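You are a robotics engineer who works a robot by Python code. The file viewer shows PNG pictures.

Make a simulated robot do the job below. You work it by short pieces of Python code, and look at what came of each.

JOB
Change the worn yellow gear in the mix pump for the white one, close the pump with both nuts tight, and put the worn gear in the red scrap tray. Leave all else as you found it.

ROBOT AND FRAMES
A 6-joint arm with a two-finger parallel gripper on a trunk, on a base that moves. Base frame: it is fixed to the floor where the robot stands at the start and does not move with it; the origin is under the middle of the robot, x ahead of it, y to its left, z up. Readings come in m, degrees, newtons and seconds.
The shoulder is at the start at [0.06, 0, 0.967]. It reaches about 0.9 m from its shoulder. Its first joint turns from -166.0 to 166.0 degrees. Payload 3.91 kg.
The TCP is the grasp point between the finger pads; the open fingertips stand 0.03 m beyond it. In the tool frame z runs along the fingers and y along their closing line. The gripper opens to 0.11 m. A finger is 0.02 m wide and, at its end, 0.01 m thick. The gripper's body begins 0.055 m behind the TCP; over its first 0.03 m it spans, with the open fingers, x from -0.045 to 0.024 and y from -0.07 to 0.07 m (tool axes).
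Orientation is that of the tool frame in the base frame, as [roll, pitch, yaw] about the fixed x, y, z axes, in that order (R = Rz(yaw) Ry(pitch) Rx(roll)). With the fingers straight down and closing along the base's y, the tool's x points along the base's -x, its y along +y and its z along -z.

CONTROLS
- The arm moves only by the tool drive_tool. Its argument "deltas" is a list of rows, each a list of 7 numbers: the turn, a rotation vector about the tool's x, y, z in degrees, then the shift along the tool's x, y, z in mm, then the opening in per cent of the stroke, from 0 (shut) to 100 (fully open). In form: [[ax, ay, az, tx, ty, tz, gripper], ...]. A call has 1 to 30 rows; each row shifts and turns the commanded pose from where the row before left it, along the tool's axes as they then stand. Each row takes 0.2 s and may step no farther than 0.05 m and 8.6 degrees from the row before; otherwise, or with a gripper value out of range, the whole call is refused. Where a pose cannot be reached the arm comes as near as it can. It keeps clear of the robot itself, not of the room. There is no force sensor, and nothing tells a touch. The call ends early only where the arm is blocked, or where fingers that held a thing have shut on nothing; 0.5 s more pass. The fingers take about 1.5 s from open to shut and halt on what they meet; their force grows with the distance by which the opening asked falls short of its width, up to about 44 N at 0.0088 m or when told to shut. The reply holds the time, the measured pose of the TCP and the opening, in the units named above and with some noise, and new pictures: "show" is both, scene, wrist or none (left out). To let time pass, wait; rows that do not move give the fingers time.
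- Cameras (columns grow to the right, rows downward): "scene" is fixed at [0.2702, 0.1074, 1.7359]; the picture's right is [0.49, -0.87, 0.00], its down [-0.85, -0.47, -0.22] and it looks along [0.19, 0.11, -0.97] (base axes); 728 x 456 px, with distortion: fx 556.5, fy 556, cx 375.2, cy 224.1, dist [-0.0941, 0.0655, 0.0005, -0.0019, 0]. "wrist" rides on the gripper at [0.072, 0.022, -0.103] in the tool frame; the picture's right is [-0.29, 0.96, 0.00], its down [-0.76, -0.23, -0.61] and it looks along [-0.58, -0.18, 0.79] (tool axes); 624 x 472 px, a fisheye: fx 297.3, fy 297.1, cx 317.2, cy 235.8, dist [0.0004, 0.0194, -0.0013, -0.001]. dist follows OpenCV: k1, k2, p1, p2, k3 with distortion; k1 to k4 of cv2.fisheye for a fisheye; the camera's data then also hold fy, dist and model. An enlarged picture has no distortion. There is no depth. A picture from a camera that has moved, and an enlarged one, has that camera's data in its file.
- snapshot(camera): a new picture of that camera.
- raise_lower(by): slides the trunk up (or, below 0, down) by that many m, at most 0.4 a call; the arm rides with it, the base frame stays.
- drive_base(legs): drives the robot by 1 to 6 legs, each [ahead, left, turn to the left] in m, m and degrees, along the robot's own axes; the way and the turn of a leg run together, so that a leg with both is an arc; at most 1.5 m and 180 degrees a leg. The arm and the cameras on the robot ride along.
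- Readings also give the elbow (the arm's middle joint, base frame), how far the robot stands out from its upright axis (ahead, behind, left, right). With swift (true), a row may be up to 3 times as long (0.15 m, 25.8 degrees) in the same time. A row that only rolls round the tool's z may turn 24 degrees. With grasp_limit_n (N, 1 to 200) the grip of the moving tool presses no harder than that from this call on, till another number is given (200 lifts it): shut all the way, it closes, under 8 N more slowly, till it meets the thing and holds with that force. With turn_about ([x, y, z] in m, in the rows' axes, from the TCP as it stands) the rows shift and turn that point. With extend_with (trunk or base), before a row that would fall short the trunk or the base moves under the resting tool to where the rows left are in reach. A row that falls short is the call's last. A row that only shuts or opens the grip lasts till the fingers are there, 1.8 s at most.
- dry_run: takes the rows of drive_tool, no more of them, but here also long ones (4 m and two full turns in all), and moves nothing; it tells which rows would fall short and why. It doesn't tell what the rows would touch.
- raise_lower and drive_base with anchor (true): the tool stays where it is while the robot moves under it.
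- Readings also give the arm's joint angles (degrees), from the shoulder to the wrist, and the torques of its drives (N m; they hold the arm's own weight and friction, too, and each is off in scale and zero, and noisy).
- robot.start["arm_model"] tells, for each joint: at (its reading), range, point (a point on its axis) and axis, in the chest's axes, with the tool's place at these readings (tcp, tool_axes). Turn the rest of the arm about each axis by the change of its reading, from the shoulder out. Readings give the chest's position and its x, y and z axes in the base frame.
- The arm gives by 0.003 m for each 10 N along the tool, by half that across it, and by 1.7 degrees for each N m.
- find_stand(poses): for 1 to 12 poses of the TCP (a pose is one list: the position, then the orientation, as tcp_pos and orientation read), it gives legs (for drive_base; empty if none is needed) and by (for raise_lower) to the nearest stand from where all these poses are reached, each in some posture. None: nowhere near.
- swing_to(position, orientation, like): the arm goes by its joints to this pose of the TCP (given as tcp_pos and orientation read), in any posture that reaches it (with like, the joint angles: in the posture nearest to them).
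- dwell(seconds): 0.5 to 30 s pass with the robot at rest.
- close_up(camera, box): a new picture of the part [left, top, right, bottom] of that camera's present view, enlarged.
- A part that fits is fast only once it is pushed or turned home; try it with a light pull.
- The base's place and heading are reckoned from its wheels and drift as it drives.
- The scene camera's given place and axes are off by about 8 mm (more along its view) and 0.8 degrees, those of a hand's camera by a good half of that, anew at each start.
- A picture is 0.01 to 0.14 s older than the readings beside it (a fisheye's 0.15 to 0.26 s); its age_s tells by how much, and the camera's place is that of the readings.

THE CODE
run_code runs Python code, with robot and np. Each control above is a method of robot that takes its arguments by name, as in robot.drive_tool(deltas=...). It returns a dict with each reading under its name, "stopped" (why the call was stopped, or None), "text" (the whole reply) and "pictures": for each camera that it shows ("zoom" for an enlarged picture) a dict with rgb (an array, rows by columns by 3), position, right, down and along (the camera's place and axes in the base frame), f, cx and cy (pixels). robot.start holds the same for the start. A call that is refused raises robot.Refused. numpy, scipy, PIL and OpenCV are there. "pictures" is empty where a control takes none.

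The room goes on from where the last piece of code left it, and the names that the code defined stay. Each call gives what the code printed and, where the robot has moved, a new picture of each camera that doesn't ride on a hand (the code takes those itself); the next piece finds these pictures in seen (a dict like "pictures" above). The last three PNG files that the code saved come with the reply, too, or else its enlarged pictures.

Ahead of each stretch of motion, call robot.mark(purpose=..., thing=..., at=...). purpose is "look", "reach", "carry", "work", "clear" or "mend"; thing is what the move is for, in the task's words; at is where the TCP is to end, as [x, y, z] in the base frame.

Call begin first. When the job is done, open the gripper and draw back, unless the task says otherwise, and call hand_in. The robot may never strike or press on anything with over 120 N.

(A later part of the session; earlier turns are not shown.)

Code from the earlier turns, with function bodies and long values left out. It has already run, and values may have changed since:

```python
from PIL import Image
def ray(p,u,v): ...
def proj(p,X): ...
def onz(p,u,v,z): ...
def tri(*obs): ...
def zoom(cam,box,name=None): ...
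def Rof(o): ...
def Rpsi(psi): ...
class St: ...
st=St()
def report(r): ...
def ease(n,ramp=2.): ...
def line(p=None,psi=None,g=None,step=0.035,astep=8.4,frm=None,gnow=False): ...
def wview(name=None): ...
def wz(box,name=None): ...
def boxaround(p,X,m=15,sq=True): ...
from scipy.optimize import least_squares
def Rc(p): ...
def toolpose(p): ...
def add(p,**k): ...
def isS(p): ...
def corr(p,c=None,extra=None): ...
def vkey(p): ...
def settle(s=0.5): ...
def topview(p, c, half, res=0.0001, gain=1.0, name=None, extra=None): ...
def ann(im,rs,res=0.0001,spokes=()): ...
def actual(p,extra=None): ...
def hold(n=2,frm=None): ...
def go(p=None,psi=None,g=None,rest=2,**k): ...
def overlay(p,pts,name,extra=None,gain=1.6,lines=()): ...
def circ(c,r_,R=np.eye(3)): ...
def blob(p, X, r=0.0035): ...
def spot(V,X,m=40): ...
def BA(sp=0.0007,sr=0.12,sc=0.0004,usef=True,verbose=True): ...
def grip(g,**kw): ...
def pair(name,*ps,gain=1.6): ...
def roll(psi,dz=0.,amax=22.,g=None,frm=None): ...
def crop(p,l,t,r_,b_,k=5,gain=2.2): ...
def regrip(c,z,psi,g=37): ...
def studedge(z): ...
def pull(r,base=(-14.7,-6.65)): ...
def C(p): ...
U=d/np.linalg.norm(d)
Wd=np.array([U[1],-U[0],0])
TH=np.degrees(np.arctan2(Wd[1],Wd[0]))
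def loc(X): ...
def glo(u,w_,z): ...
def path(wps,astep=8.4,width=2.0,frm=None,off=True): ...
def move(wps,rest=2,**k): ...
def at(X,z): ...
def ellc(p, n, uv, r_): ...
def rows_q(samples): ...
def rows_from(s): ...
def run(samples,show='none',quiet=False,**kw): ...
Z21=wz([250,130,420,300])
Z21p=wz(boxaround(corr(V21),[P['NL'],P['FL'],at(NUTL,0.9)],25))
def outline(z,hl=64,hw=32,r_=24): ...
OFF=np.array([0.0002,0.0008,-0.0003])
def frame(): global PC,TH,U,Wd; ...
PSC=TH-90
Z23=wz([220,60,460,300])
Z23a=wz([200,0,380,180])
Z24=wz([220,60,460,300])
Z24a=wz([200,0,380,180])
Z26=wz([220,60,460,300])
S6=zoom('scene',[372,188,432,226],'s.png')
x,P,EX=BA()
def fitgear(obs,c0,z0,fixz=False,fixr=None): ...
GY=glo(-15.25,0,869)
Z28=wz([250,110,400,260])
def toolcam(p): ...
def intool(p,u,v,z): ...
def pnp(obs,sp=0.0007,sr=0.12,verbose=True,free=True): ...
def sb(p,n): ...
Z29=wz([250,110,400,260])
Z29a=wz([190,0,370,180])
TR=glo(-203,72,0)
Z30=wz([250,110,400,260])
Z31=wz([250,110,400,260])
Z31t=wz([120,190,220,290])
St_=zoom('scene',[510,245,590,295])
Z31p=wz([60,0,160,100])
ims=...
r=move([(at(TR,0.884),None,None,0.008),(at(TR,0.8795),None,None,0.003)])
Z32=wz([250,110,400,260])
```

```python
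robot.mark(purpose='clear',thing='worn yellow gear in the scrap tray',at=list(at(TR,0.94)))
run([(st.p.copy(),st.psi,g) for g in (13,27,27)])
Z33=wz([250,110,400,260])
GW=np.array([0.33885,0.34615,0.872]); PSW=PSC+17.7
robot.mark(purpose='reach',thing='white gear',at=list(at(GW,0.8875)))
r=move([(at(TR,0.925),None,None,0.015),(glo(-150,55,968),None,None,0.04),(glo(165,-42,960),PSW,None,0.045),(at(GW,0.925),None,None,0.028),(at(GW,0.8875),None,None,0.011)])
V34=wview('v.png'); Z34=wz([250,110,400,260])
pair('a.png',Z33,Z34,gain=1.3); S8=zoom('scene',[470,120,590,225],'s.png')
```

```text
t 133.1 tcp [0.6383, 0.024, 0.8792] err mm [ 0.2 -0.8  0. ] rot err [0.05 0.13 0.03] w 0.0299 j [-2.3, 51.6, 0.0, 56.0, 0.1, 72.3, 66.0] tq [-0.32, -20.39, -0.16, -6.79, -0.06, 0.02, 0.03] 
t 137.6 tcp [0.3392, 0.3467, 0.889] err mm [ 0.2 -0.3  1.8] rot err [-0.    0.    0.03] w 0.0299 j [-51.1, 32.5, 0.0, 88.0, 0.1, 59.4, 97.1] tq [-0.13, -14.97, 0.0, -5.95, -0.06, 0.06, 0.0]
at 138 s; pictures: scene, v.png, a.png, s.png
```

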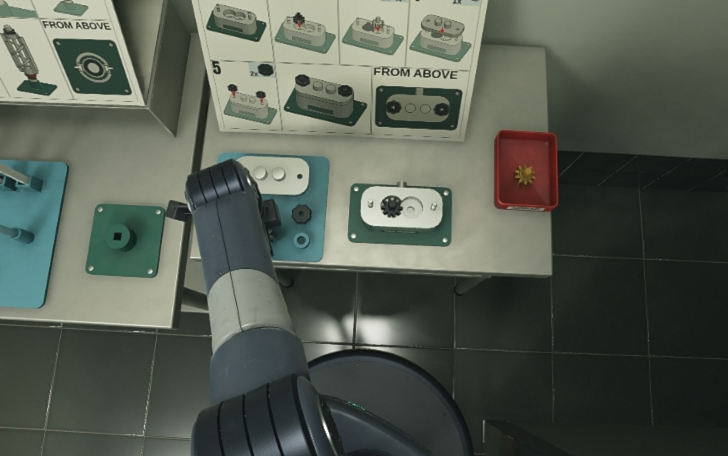

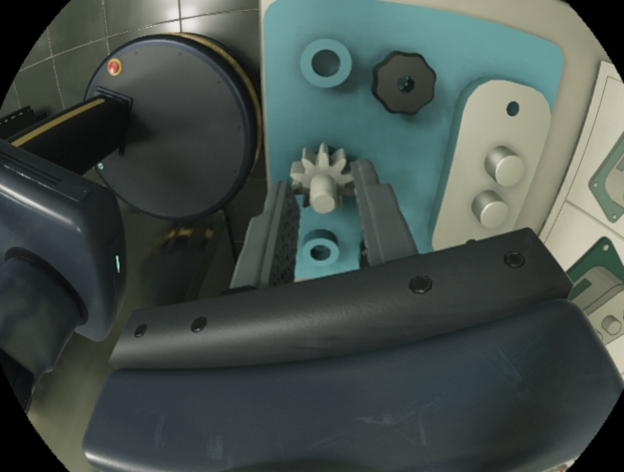

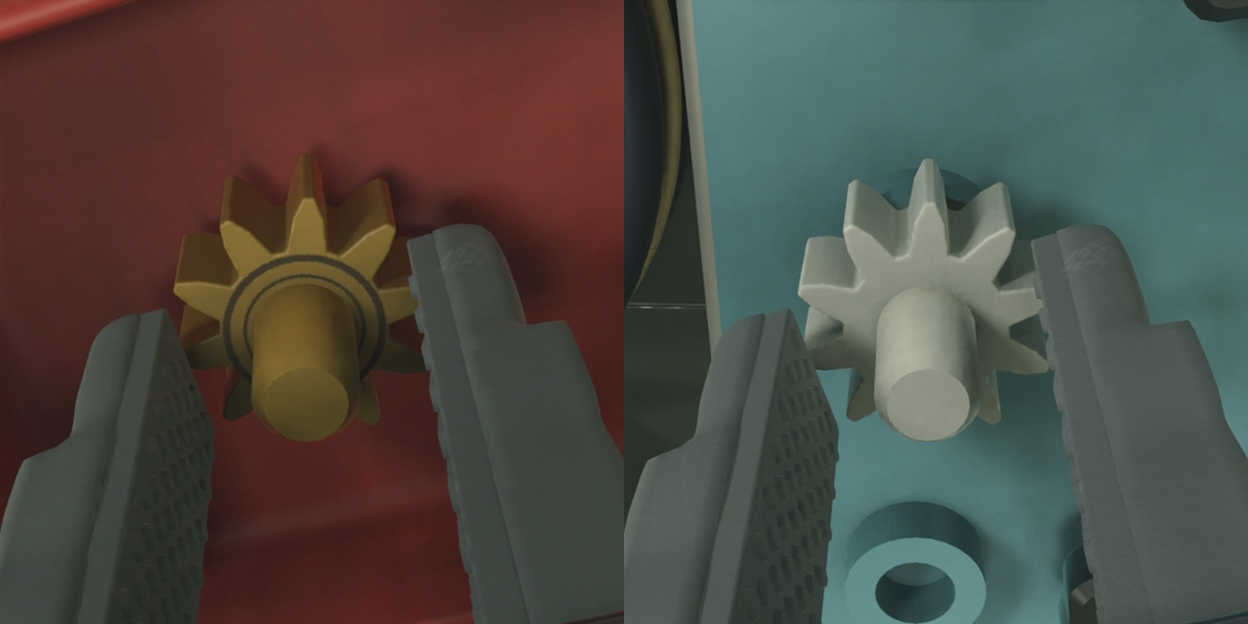

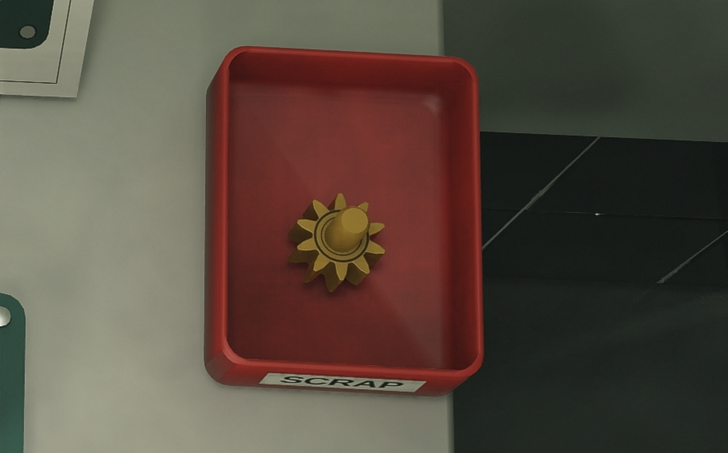

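```python
Z34n=wz([290,10,450,170]); Z34c=wz([410,70,600,260])
run([(st.p.copy(),st.psi,0)]*2)
Z35=wz([250,110,400,260])
robot.mark(purpose='carry',thing='white gear into the mix pump',at=list(at(GY,0.9035)))
r=move([(at(GW,0.902),None,None,0.006),(at(GW,0.935),None,None,0.018),(glo(150,-38,980),None,None,0.04),(glo(5,-3,980),PSC,None,0.04),(at(GY,0.962),None,None,0.018),(at(GY,0.932),None,None,0.010)],rest=3)
V36=wview('v.png'); Z36=wz([250,110,400,260]); Z36a=wz([190,0,370,180])
pair('a.png',Z35,Z36,gain=1.3); pair('b.png',Z30,Z36a,gain=1.3)
```

```text
t 138.6 tcp [0.3371, 0.3467, 0.8868] err mm [-1.9 -0.3 -0.4] rot err [-0.07  0.07  0.03] w 0.0112 j [-51.2, 32.5, 0.0, 88.1, 0.1, 59.4, 97.1] tq [0.04, -14.57, 0.03, -6.26, -0.05, 0.05, -0.04] 
t 142.7 tcp [0.4902, 0.1609, 0.9334] err mm [-0.2 -0.5  1.7] rot err [ 0.04 -0.09  0.03] w 0.0112 j [-20.5, 30.6, 0.0, 82.0, -0.1, 67.1, 84.2] tq [0.01, -15.24, -0.12, -6.56, -0.02, 0.07, 0.0]
at 143 s; pictures: scene, v.png, a.png, b.png
```

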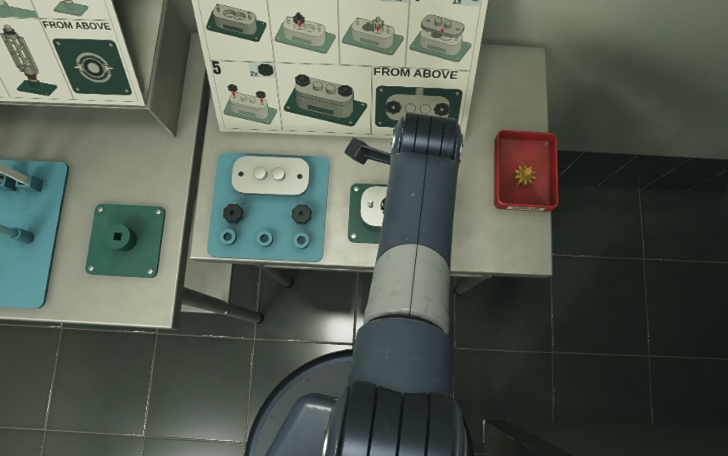

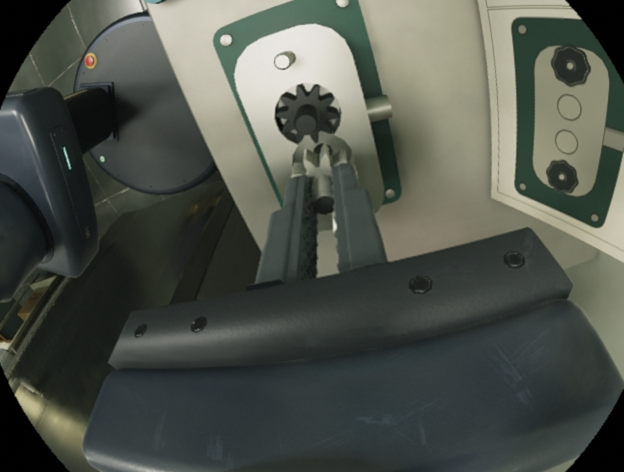

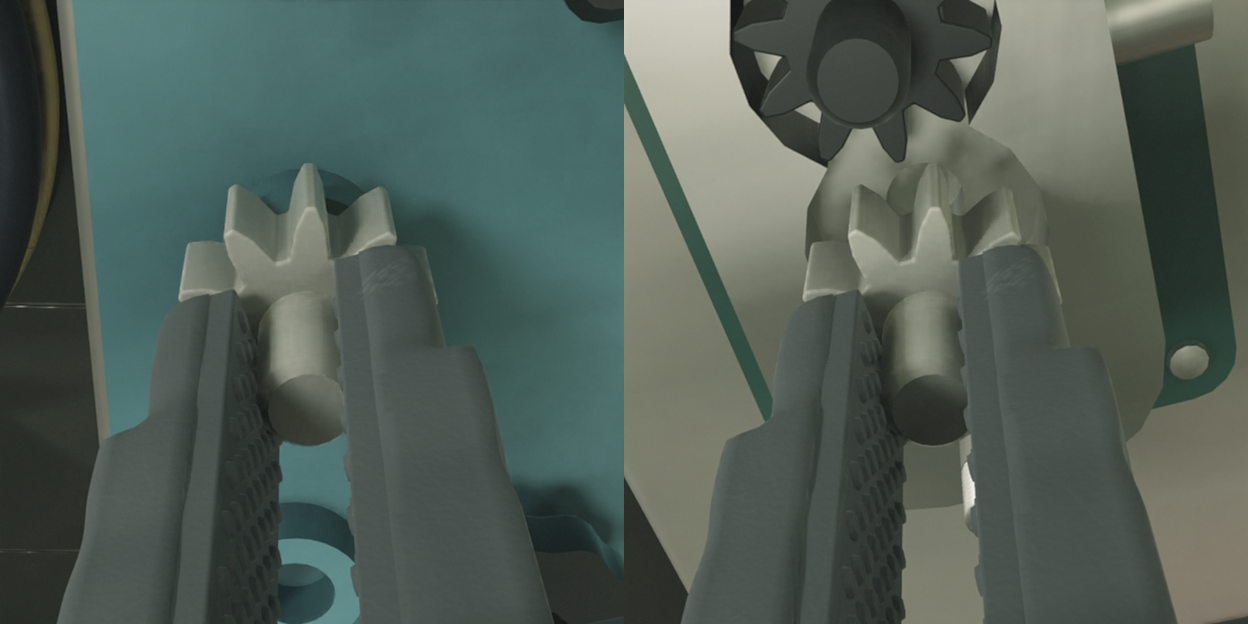

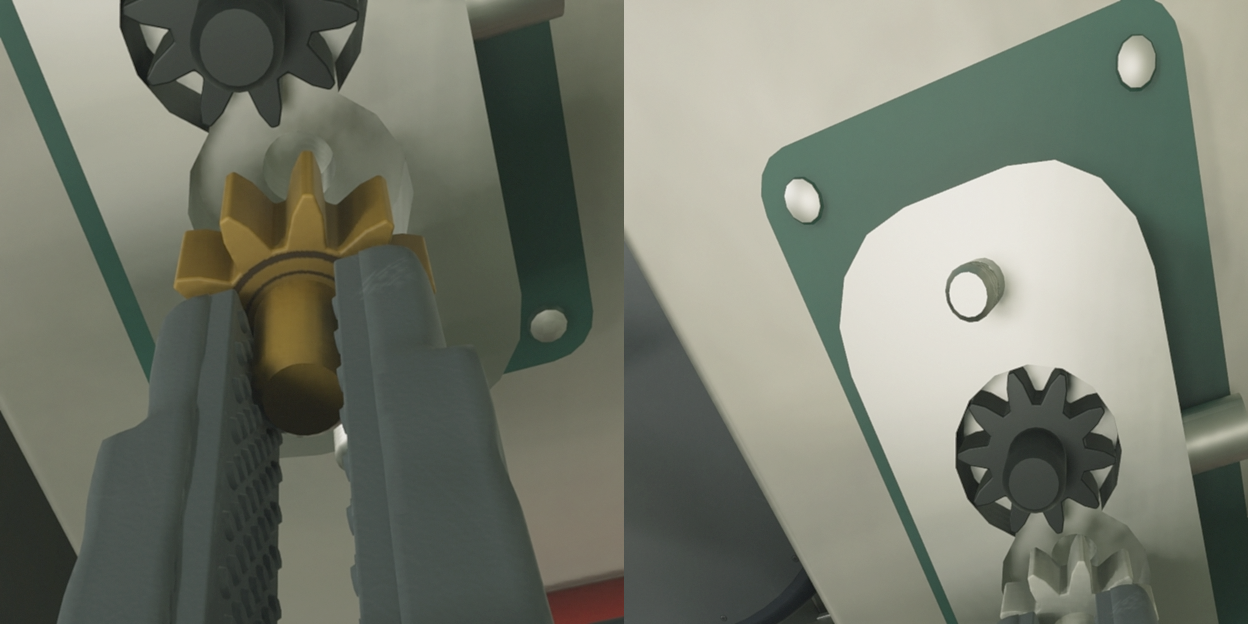

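```python
t29,R29=pnp([sb(Z29a,'FL'),sb(Z29a,'NL'),(Z29,'FR',(599,433)),(Z29,glo(15.1,-0.2,888.3),(226,154))])
t36,R36=pnp([sb(Z36a,'FL'),sb(Z36a,'NL'),(Z36a,'studL',(967.5-624,293.5)),(Z36,'FR',(1189-624,362)),(Z36,glo(15.1,-0.2,888.3),(858-624,81))])
t34,R34=pnp([(Z34,'ringR',(915-624,592)),(Z34,'gtop',(928-624,402)),(V34,'ringL',(325.5,63.5))])
def gear_in_tool(p,tips,top,zf):
    X=np.array([intool(p,u,v,zf)[:2] for u,v in tips]); k=np.array([-2,-1,0,1])*np.pi/5
    s=least_squares(lambda x:(X-x[:2]-x[3]*np.c_[np.cos(k+x[2]),np.sin(k+x[2])]).ravel(),[0,0,0,17.5])
    s2=least_squares(lambda x:(X-x[:2]-17.6*np.c_[np.cos(k+x[2]),np.sin(k+x[2])]).ravel(),[0,0,0])
    print('zf',zf,'free r',s.x[:2],np.degrees(s.x[2]),s.x[3],'fixed r',s2.x[:2],np.degrees(s2.x[2]),'top',intool(p,*top,zf-0.0192))
for zf in (0.0335,0.0345,0.0355):
    gear_in_tool(Z30,[(175,286),(222,220),(308,195),(393,225)],(305,398),zf)
    gear_in_tool(Z36,[(180,298),(226,233),(310,207),(395,238)],(307.5,409),zf)
```

```text
pnp cost 6.8 tcp [-15.8  -0.4 903.6] cmd-act [ 0.4   1.5  -0.37] rot [-0.04 -0.03 -0.12]
pnp cost 5.4 tcp [-15.2   0.1 931.7] cmd-act [ 0.13  0.74 -0.  ] rot [-0.2  -0.14  0.05]
pnp cost 3.8 tcp [218.7 -53.3 887.7] cmd-act [ 0.03  0.16 -0.52] rot [ 0.01 -0.    0.  ]
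zf 0.0335 free r [ 0.2956 -0.0931] 17.99211455127407 17.88927527401366 fixed r [ 0.5182 -0.0931] 17.992113636399882 top [ 0.95 -0.02 14.3 ]
zf 0.0335 free r [-1.3311 -0.1217] 17.73507434133695 17.79096937360103 fixed r [-1.1842 -0.1224] 17.73507568009238 top [-0.6  -0.15 14.3 ]
zf 0.0345 free r [-0.2063 -0.2226] 17.979946839543327 18.018544915440224 fixed r [ 0.1157 -0.2228] 17.979945116072287 top [ 0.37 -0.17 15.3 ]
zf 0.0345 free r [-1.8431 -0.2551] 17.740592208352254 17.923570565084393 fixed r [-1.5942 -0.2562] 17.740592022618767 top [-1.19 -0.31 15.3 ]
zf 0.0355 free r [-0.7055 -0.3526] 17.980096339143433 18.153883914322993 fixed r [-0.2793 -0.3528] 17.980091067951008 top [-0.21 -0.33 16.3 ]
zf 0.0355 free r [-2.3517 -0.385 ] 17.731836160906074 18.051740321706607 fixed r [-2.0042 -0.3866] 17.73183525514489 top [-1.78 -0.46 16.3 ]
at 143 s; pictures: none, as the robot has not moved
```

```python
GI=GY+U*0.0014
r=move([(at(GI,0.925),None,None,0.005),(at(GI,0.915),None,None,0.003)],rest=2)
Z37=wz([250,110,400,260]); Z37a=wz([190,0,370,180])
t37,R37=pnp([sb(Z37a,'FL'),sb(Z37a,'NL'),sb(Z37,'FR')])
pair('a.png',Z37,Z37a,gain=1.3)
```

```text
t 144.6 tcp [0.4887, 0.1618, 0.9161] err mm [-1.1 -0.9  1.4] rot err [ 0.09 -0.18  0.03] w 0.0112 j [-20.7, 31.8, 0.0, 83.5, -0.1, 64.4, 84.4] tq [0.1, -14.65, -0.07, -6.3, -0.03, 0.17, 0.0] 
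pnp cost 57.4 tcp [-13.6   0.7 915.7] cmd-act [-0.35  0.33 -1.  ] rot [-0.14 -0.33  0.7 ]
at 145 s; pictures: scene, a.png
```

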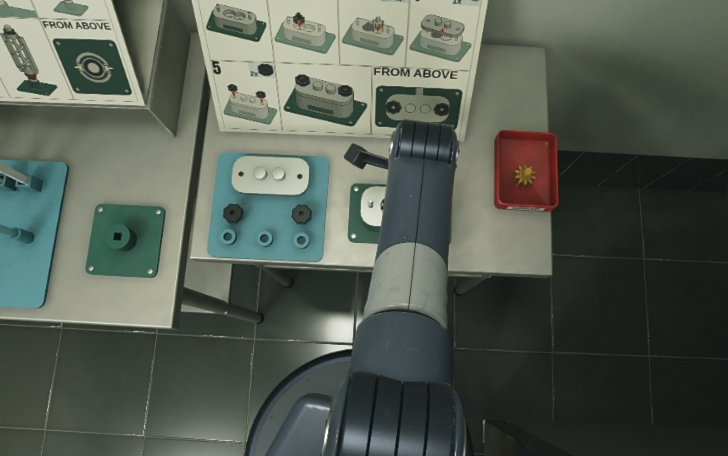

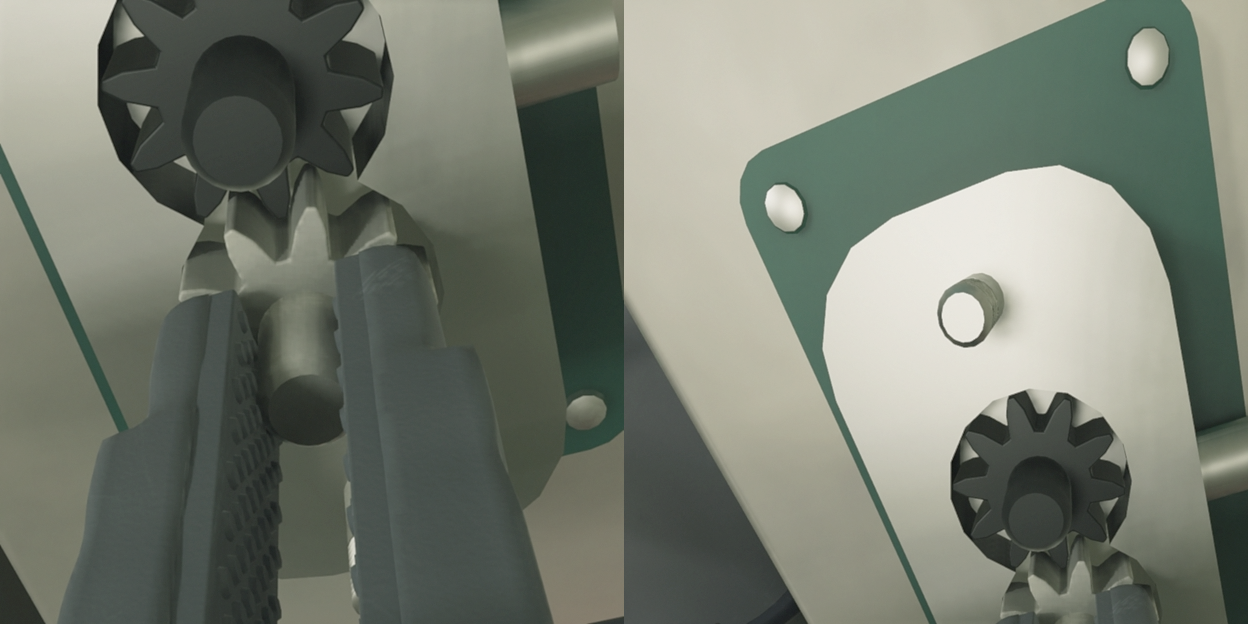

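```python
t37,R37=pnp([sb(Z37a,'FL'),sb(Z37a,'NL'),(Z37,'FR',(586.5,412)),(Z37a,'studL',(963-624,317))])
robot.mark(purpose='work',thing='white gear: press home',at=list(at(GI,0.9035)))
r=move([(at(GI,0.9015),None,None,0.003)],rest=2)
print(pull(r,(-15.0,-6.15)))
Z38=wz([250,110,400,260]); Z38a=wz([190,0,370,180])
t38,R38=pnp([sb(Z38a,'FL'),sb(Z38a,'NL')],free=False)
pair('a.png',Z38,Z29,gain=1.3)
```

```text
pnp cost 3.5 tcp [-13.5  -0.5 914.6] cmd-act [0.8  0.72 0.06] rot [-0.14 -0.15  0.03]
t 146.5 tcp [0.49, 0.1635, 0.905] err mm [0.2 0.8 3.8] rot err [-0.   -0.22  0.13] w 0.0112 j [-20.6, 32.9, 0.0, 84.0, 0.1, 62.9, 84.2] tq [0.53, -12.25, -0.11, -4.88, -0.33, -0.12, -0.01] 
-5.457559681697615
pnp cost 3.9 tcp [-13.6   0.3 904.5] cmd-act [ 0.01  0.46 -3.34] rot [-0.05 -0.17  0.09]
at 147 s; pictures: scene, a.png
```

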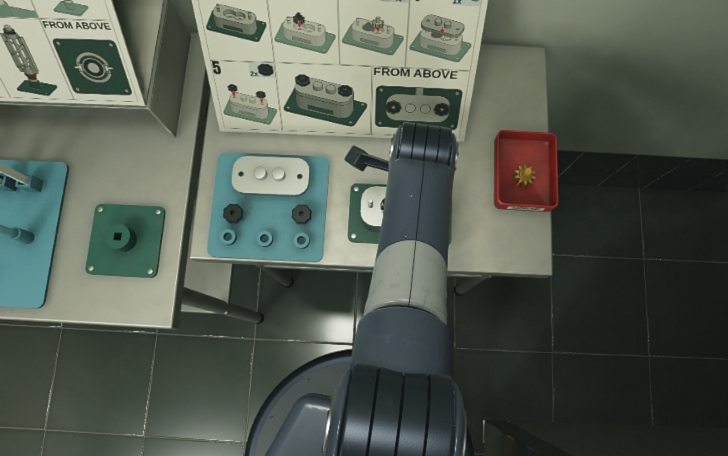

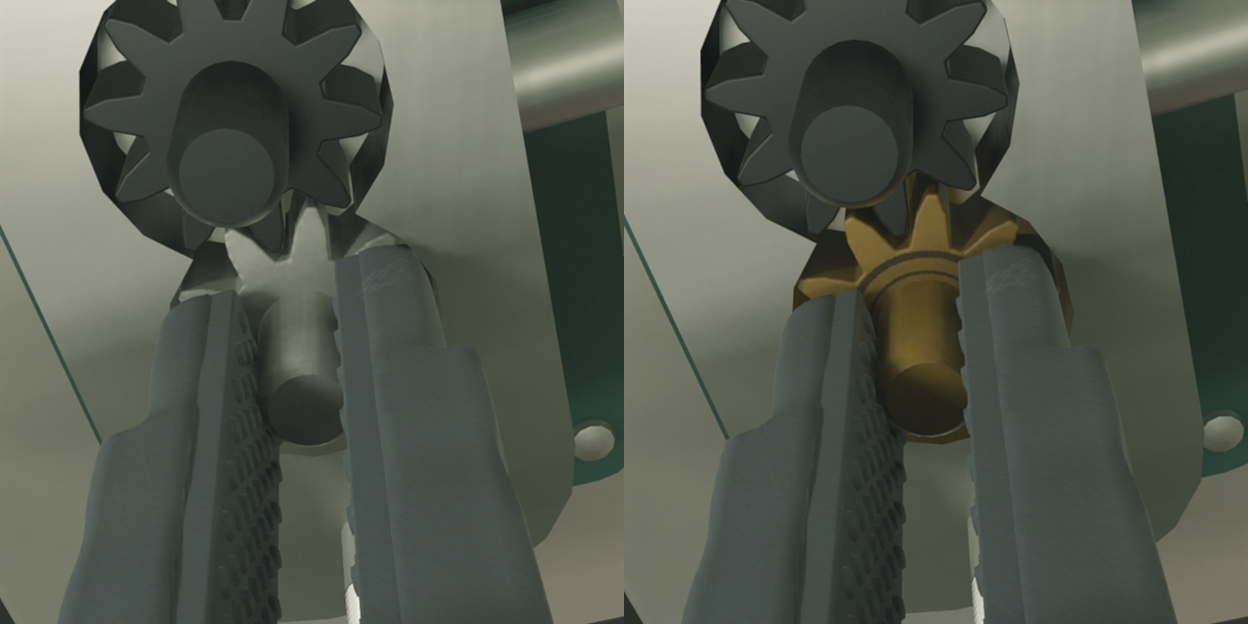

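```python
robot.mark(purpose='clear',thing='white gear in the pump',at=list(at(GI,0.95)))
p_=at(GI,0.9035)+OFF
run([(p_,st.psi,13),(p_,st.psi,27),(p_,st.psi,27),(p_,st.psi,27)])
Z39=wz([250,110,400,260]); Z39a=wz([190,0,370,180])
t39,R39=pnp([sb(Z39a,'FL'),sb(Z39a,'NL')])
pair('a.png',Z39,Z28,gain=1.3)
robot.mark(purpose='reach',thing='cover on the mat',at=list(glo(218,53,859.5)))
r=move([(at(GI,0.942),None,None,0.015),(glo(20,6,960),None,35,0.035),(glo(185,48,945),None,73,0.04),(glo(217.5,53,900),None,None,0.03),(glo(217.5,53,859.6),None,None,0.012)],rest=2)
Z40=wz([220,60,460,300]); S9=zoom('scene',[372,188,432,226],'s.png')
pair('b.png',Z40,Z26,gain=1.2)
```

```text
t 147.6 tcp [0.4908, 0.1625, 0.905] err mm [ 1.  -0.2  1.8] rot err [-0.05 -0.13  0.13] w 0.0292 j [-20.6, 32.8, 0.0, 84.2, 0.0, 62.8, 84.2] tq [-0.14, -14.89, -0.13, -6.16, -0.06, 0.04, -0.05] 
pnp cost 4.6 tcp [-13.8  -0.4 903.8] cmd-act [ 0.55  0.95 -0.65] rot [-0.09 -0.09  0.1 ]
t 151.1 tcp [0.4346, 0.3946, 0.86] err mm [-0.4  1.   0.7] rot err [-0.22  0.22  0.03] w 0.081 j [-46.4, 47.9, 0.0, 66.7, 0.1, 65.6, 110.1] tq [-0.22, -19.0, -0.23, -6.19, -0.05, 0.02, 0.01]
at 151 s; pictures: scene, a.png, s.png, b.png
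```

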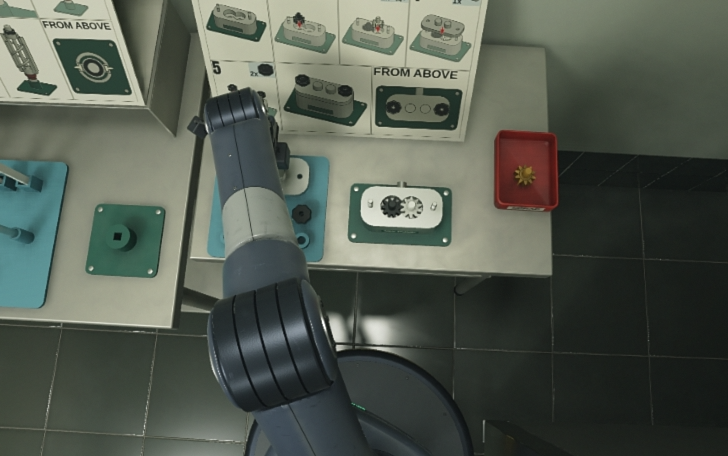

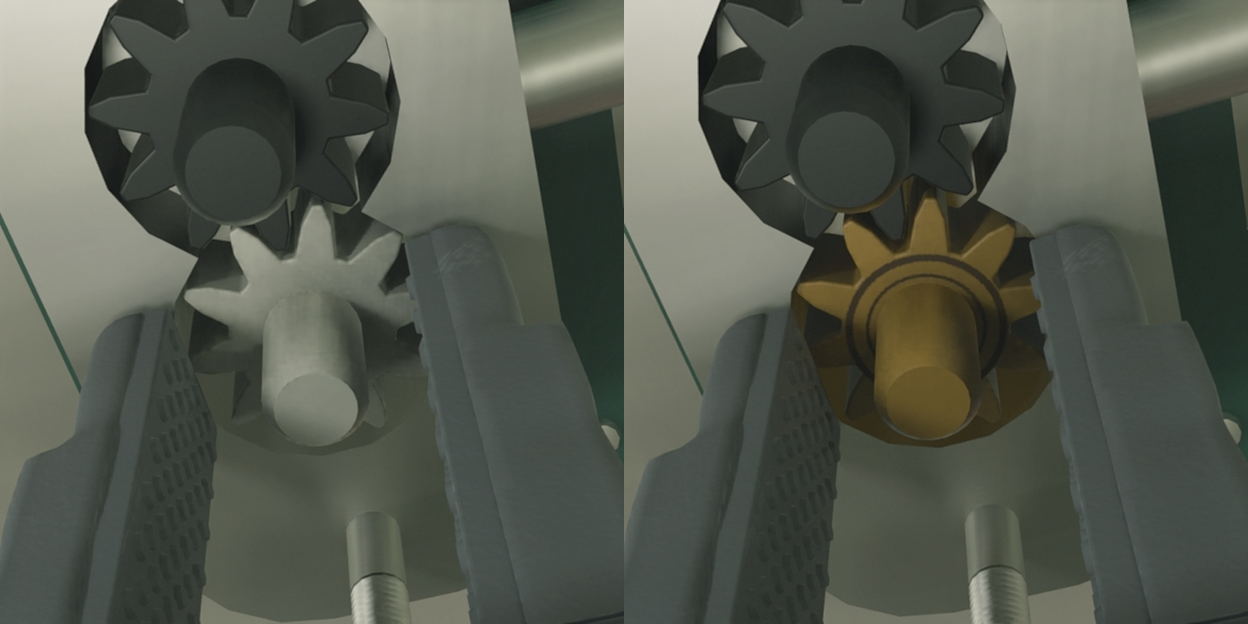

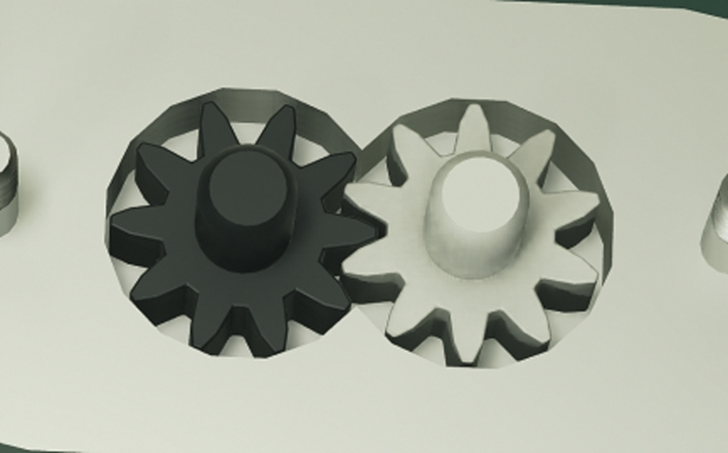

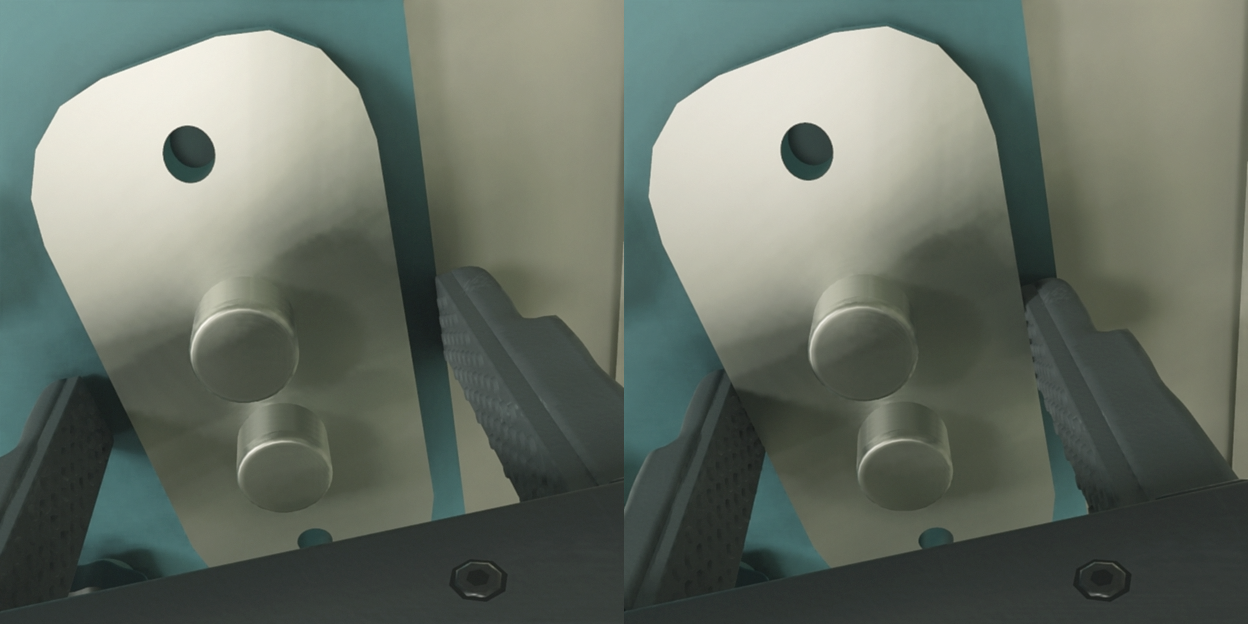

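```python
print('white top',loc(tri((C(Z39),316,406),(C(S9),480,195.5))[0]),'yellow was',loc(tri((C(Z28),305,399),(C(S6),483,200))[0]))
p_=st.p+Wd*0.0006
run([(p_,st.psi,62),(p_,st.psi,0),(p_,st.psi,0)])
Z41=wz([220,60,460,300])
robot.mark(purpose='carry',thing='cover back onto the mix pump',at=list(glo(0,0,903.5)))
r=move([(at(st.p-OFF,0.90),None,None,0.015),(glo(185,48,950),None,None,0.035),(glo(22,5,957),None,None,0.04),(glo(0,0,950),None,None,0.015),(glo(0,0,936),None,None,0.007)],rest=3)
Z42=wz([220,60,460,300]); Z42a=wz([200,0,380,180]); Z42b=wz([305,210,415,290])
pair('a.png',Z42,Z24,gain=1.2); pair('b.png',Z42a,Z24a,gain=1.2)
```

```text
white top [-14.9   0.3 888.4] yellow was [-15.3  -0.2 887.9]
t 152.3 tcp [0.4354, 0.3935, 0.8588] err mm [-0.2 -0.3 -0.5] rot err [-0.05 -0.13  0.13] w 0.0639 j [-46.3, 47.8, 0.0, 67.1, -0.1, 65.0, 110.1] tq [0.68, -19.57, -0.18, -6.21, -0.38, 0.07, 0.1] 
t 155.8 tcp [0.484, 0.1751, 0.9369] err mm [0.3 0.1 1.2] rot err [-0.09 -0.04  0.13] w 0.0639 j [-22.4, 30.2, 0.0, 81.9, -0.1, 67.8, 86.2] tq [0.07, -17.96, -0.06, -9.04, -0.03, 0.06, 0.0]
at 156 s; pictures: scene, a.png, b.png
```

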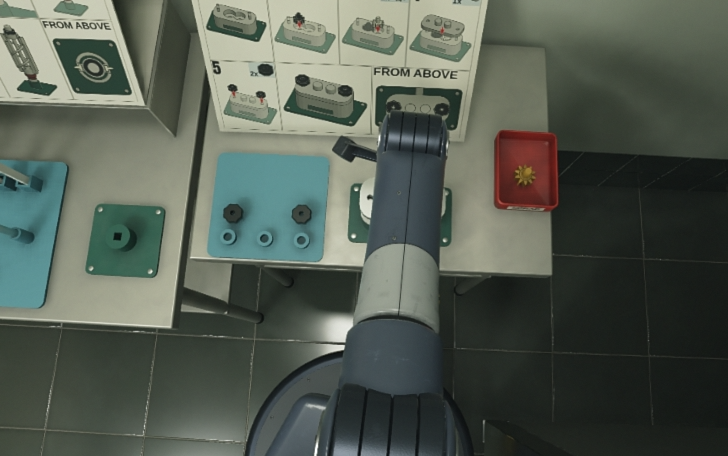

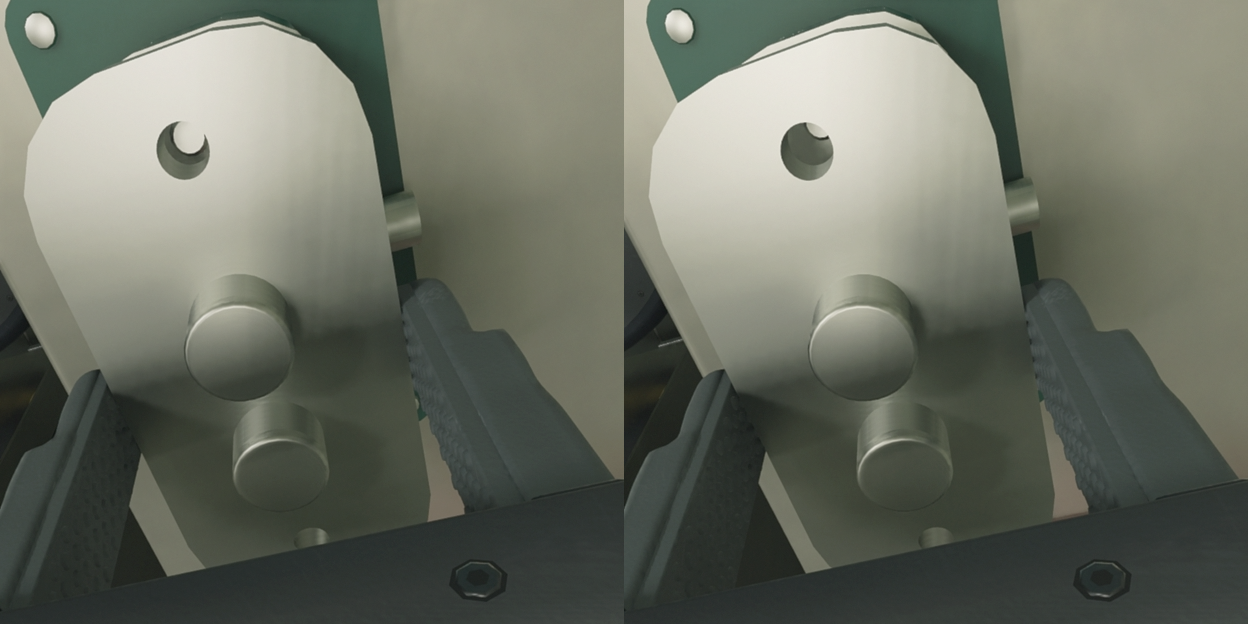

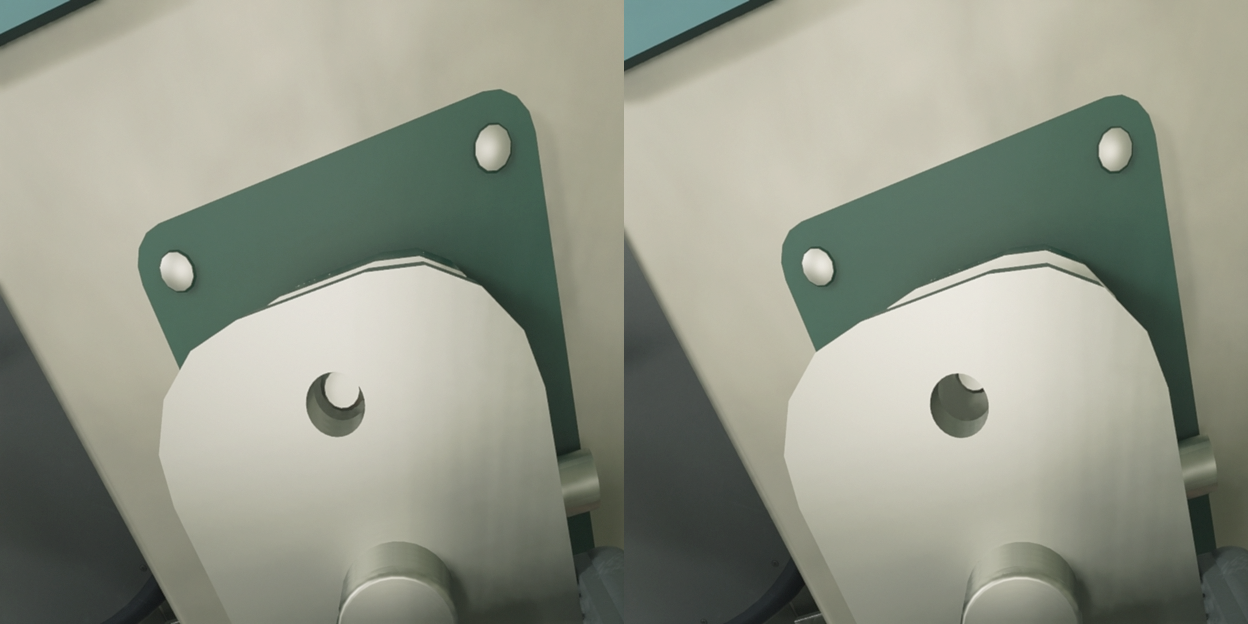

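```python
t42,R42=pnp([sb(Z42a,'FL'),sb(Z42a,'NL'),(Z42a,'studL',(342,389))])
t23,R23=pnp([sb(Z23a,'FL'),sb(Z23a,'NL'),(Z23a,'studL',(330,429))])
for nm,p,uv,zt in (('holeL',Z42a,(335.5,404.5),0.021),('holeR',Z42,(311,539),0.021),('bossL',Z42,(239,352),0.007),('bossR',Z42,(281,472),0.007)):
    q=intool(p,*uv,zt); print(nm,q,loc(t42+R42@q/1000))
print('stud in tool',intool(Z42a,342,389,t42[2]-0.8986),'before',intool(Z23a,330,429,t23[2]-0.8986),intool(Z23a,335.5,405.5,0.021))
```

```text
pnp cost 4.2 tcp [  0.3   0.6 936. ] cmd-act [-0.26  0.26 -0.27] rot [-0.22 -0.05  0.01]
pnp cost 2.1 tcp [ -0.1  -0.3 903.3] cmd-act [ 0.45  0.94 -0.15] rot [-0.21  0.2  -0.1 ]
holeL [49.21 -0.12 21.  ] [ 49.4   0.5 914.8]
holeR [-48.53  -0.18  21.  ] [-48.3   0.5 915.2]
bossL [15.8   0.02  7.  ] [ 16.    0.6 928.9]
bossR [-14.07   0.24   7.  ] [-13.8   0.9 929. ]
stud in tool [48.73 -0.53 37.37] before [48.98  0.43  4.75] [49.08 -0.17 21.  ]
at 156 s; pictures: none, as the robot has not moved
```

```python
r=move([(glo(-0.5,-0.4,933),None,None,0.003),(glo(-0.5,-0.4,916),None,None,0.003)],rest=1)
print(pull(r,(-18.3,-8.7)))
Z43=wz([220,60,460,300]); Z43a=wz([200,0,380,180])
t43,R43=pnp([sb(Z43a,'FL'),sb(Z43a,'NL')],free=False)
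if t43[2]<0.9185:
    r=move([(glo(-0.5,-0.4,900.5),None,None,0.004)],rest=2)
    print(pull(r,(-15.3,-6.1)))
    Z44=wz([220,60,460,300]); Z44a=wz([200,0,380,180])
    t44,R44=pnp([sb(Z44a,'FL'),sb(Z44a,'NL')],free=False)
    pair('a.png',Z44,Z23,gain=1.2); pair('b.png',Z44a,Z23a,gain=1.2)
else: pair('a.png',Z43,Z43a,gain=1.2)
```

```text
t 158.0 tcp [0.4838, 0.1752, 0.9162] err mm [0.2 0.8 0.5] rot err [-0.05 -0.13  0.13] w 0.0639 j [-22.3, 31.7, 0.0, 83.7, -0.1, 64.4, 86.1] tq [0.25, -17.28, 0.0, -8.53, 0.01, 0.09, -0.03] 
-1.724801061007957
pnp cost 0.2 tcp [ -0.3  -0.4 914.8] cmd-act [0.29 0.61 0.91] rot [-0.18 -0.17  0.05]
t 159.7 tcp [0.4831, 0.175, 0.904] err mm [-0.5  0.6  3.8] rot err [-0.05 -0.13  0.13] w 0.0639 j [-22.4, 32.7, 0.0, 84.5, -0.1, 62.6, 86.1] tq [-0.07, -14.16, 0.05, -5.0, 0.35, -0.08, -0.15] 
-2.832891246684351
pnp cost 0.5 tcp [ -0.3  -0.1 902.9] cmd-act [ 0.03  0.45 -2.67] rot [-0.01 -0.15  0.06]
at 160 s; pictures: scene, a.png, b.png
```

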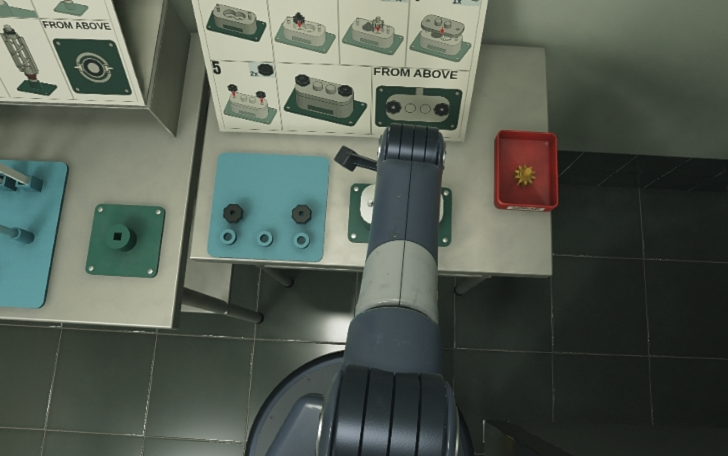

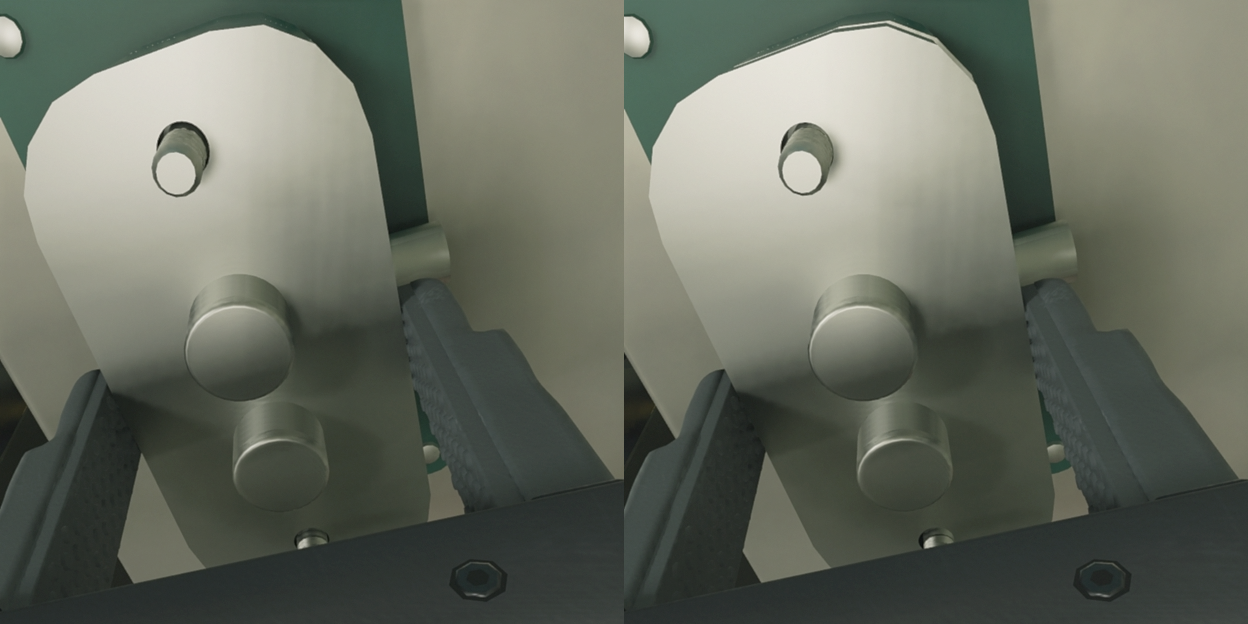

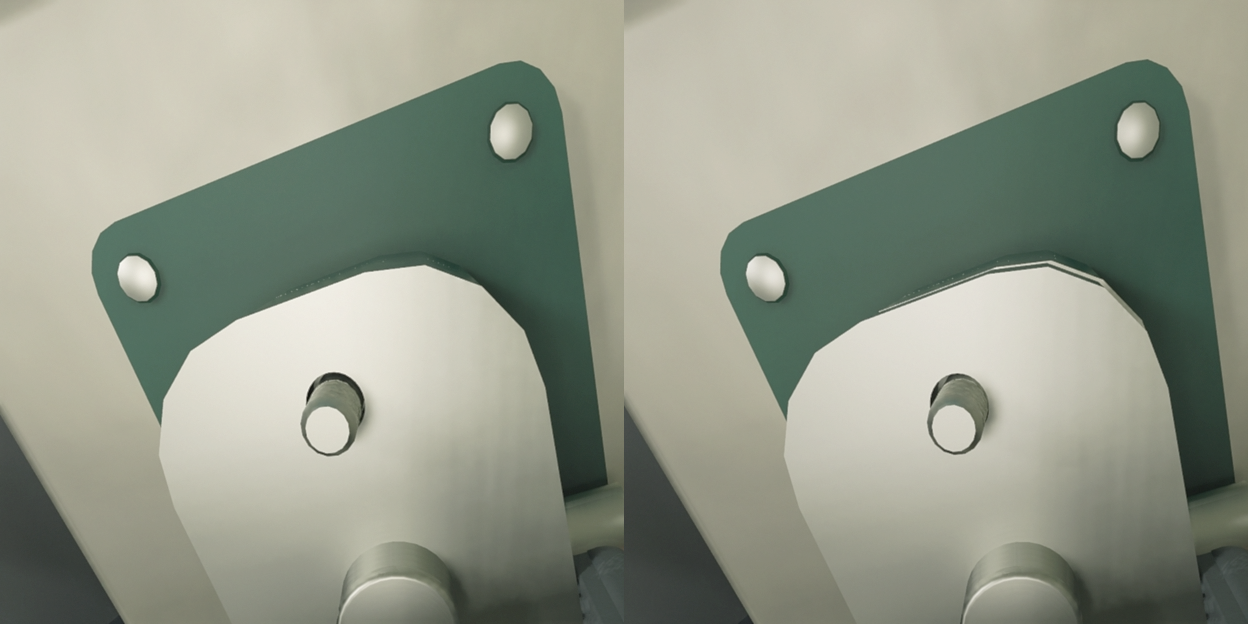

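```python
PL=onz(C(Z21),896.5-624,267,0.8475); print(loc(PL))
S10=zoom('scene',[215,190,320,255]); 
Image.fromarray(np.hstack([ann(topview(S10,PL,0.021,gain=2),[0.004,0.016],spokes=[TH+22.5+45*k for k in range(8)]),ann(topview(S10,P['pR'],0.021,gain=2),[0.004,0.016],spokes=[TH+22.5+45*k for k in range(8)])])).save('tv.png')
robot.mark(purpose='clear',thing='cover on the pump',at=list(glo(0,0,950)))
p_=glo(-0.4,-0.3,903.2)+OFF
run([(p_,st.psi,59),(p_,st.psi,71),(p_,st.psi,71)])
robot.mark(purpose='reach',thing='left nut on the mat',at=list(at(PL,0.8695)))
r=move([(glo(0,0,948),None,None,0.016),(glo(30,-2,960),-35,65,0.035),(glo(150,-10,945),55,42,0.04),(at(PL,0.90),TH+45,39,0.025),(at(PL,0.8695),None,None,0.011)],rest=2)
Z45=wz([250,130,420,300]); S11=zoom('scene',[350,170,455,236],'s.png')
pair('a.png',Z45)
```

```text
[160.  -12.5 847.5]
t 160.6 tcp [0.4841, 0.173, 0.9038] err mm [ 0.5 -1.6  0.9] rot err [-0.05 -0.13  0.13] w 0.0775 j [-22.3, 32.7, 0.0, 84.6, -0.1, 62.5, 86.1] tq [-0.12, -15.13, -0.01, -6.15, -0.05, 0.05, 0.02] 
t 165.9 tcp [0.4015, 0.3125, 0.8711] err mm [-0.3 -0.6  1.9] rot err [-0.35 -0.09 -0.17] w 0.0434 j [-42.5, 36.5, 0.0, 85.2, -0.3, 58.4, -28.5] tq [0.09, -15.81, -0.09, -5.94, -0.07, 0.07, -0.01]
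at 166 s; pictures: scene, tv.png, s.png, a.png
```

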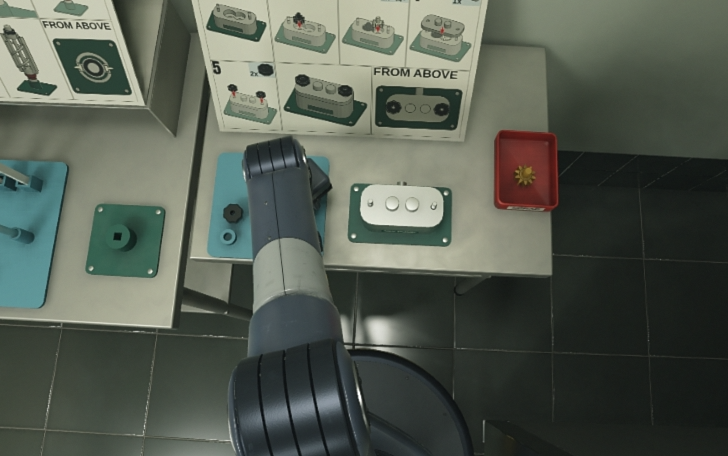

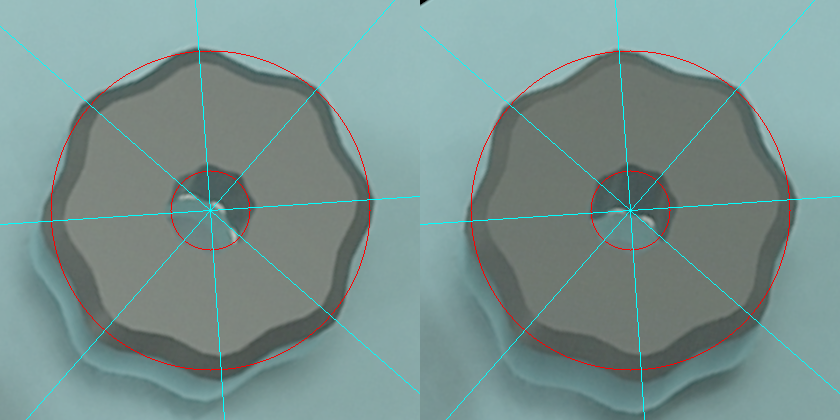

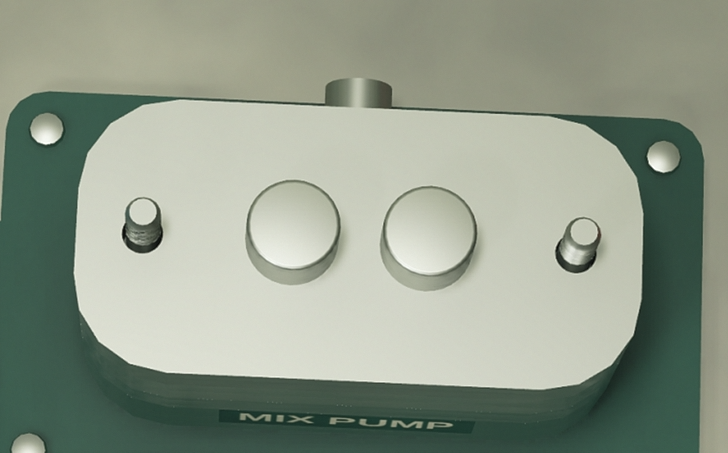

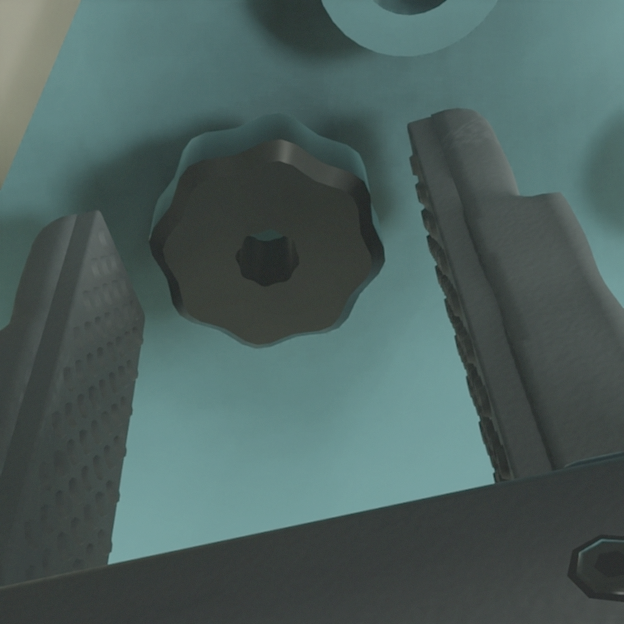

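```python
print(intool(Z45,267.5,257.5,0.022))
run([(st.p.copy(),st.psi,0)]*2)
Z46=wz([250,130,420,300])
SL=glo(49,0.05,898.6); SR=glo(-49,0,898.6)
robot.mark(purpose='carry',thing='left nut onto its stud',at=list(at(SL,0.931)))
r=move([(at(PL,0.90),None,None,0.016),(glo(135,-10,958),120,None,0.035),(glo(60,0,968),180,None,0.035),(at(SL,0.96),190,None,0.015),(at(SL,0.9455),None,None,0.007)],rest=3)
Z47=wz([250,130,420,300]); V47=wview('v.png')
def screws(V):
    out=[]
    for n in ('FL','FR','NL','NR'):
        uv=proj(corr(V),P[n])[0]; print(n,uv.round())
screws(V47)
pair('a.png',Z46,Z47)
```

```text
[-0.42 -0.26 22.  ]
t 166.9 tcp [0.4021, 0.3136, 0.8717] err mm [0.3 0.5 2.5] rot err [ 0.06  0.19 -0.07] w 0.0289 j [-42.4, 36.4, 0.0, 85.2, 0.2, 58.5, -29.0] tq [0.1, -15.41, 0.02, -5.89, -0.04, 0.05, 0.03] 
t 171.6 tcp [0.4607, 0.2187, 0.9454] err mm [-1.4 -0.3  0.2] rot err [ 0.1   0.02 -0.27] w 0.0289 j [-28.5, 29.4, 0.0, 81.3, 0.2, 69.3, -161.3] tq [0.08, -14.26, -0.13, -6.61, -0.05, 0.06, 0.04] 
FL [266. 111.]
FR [440.   9.]
NL [324. 187.]
NR [481. 103.]
at 172 s; pictures: scene, v.png, a.png
```

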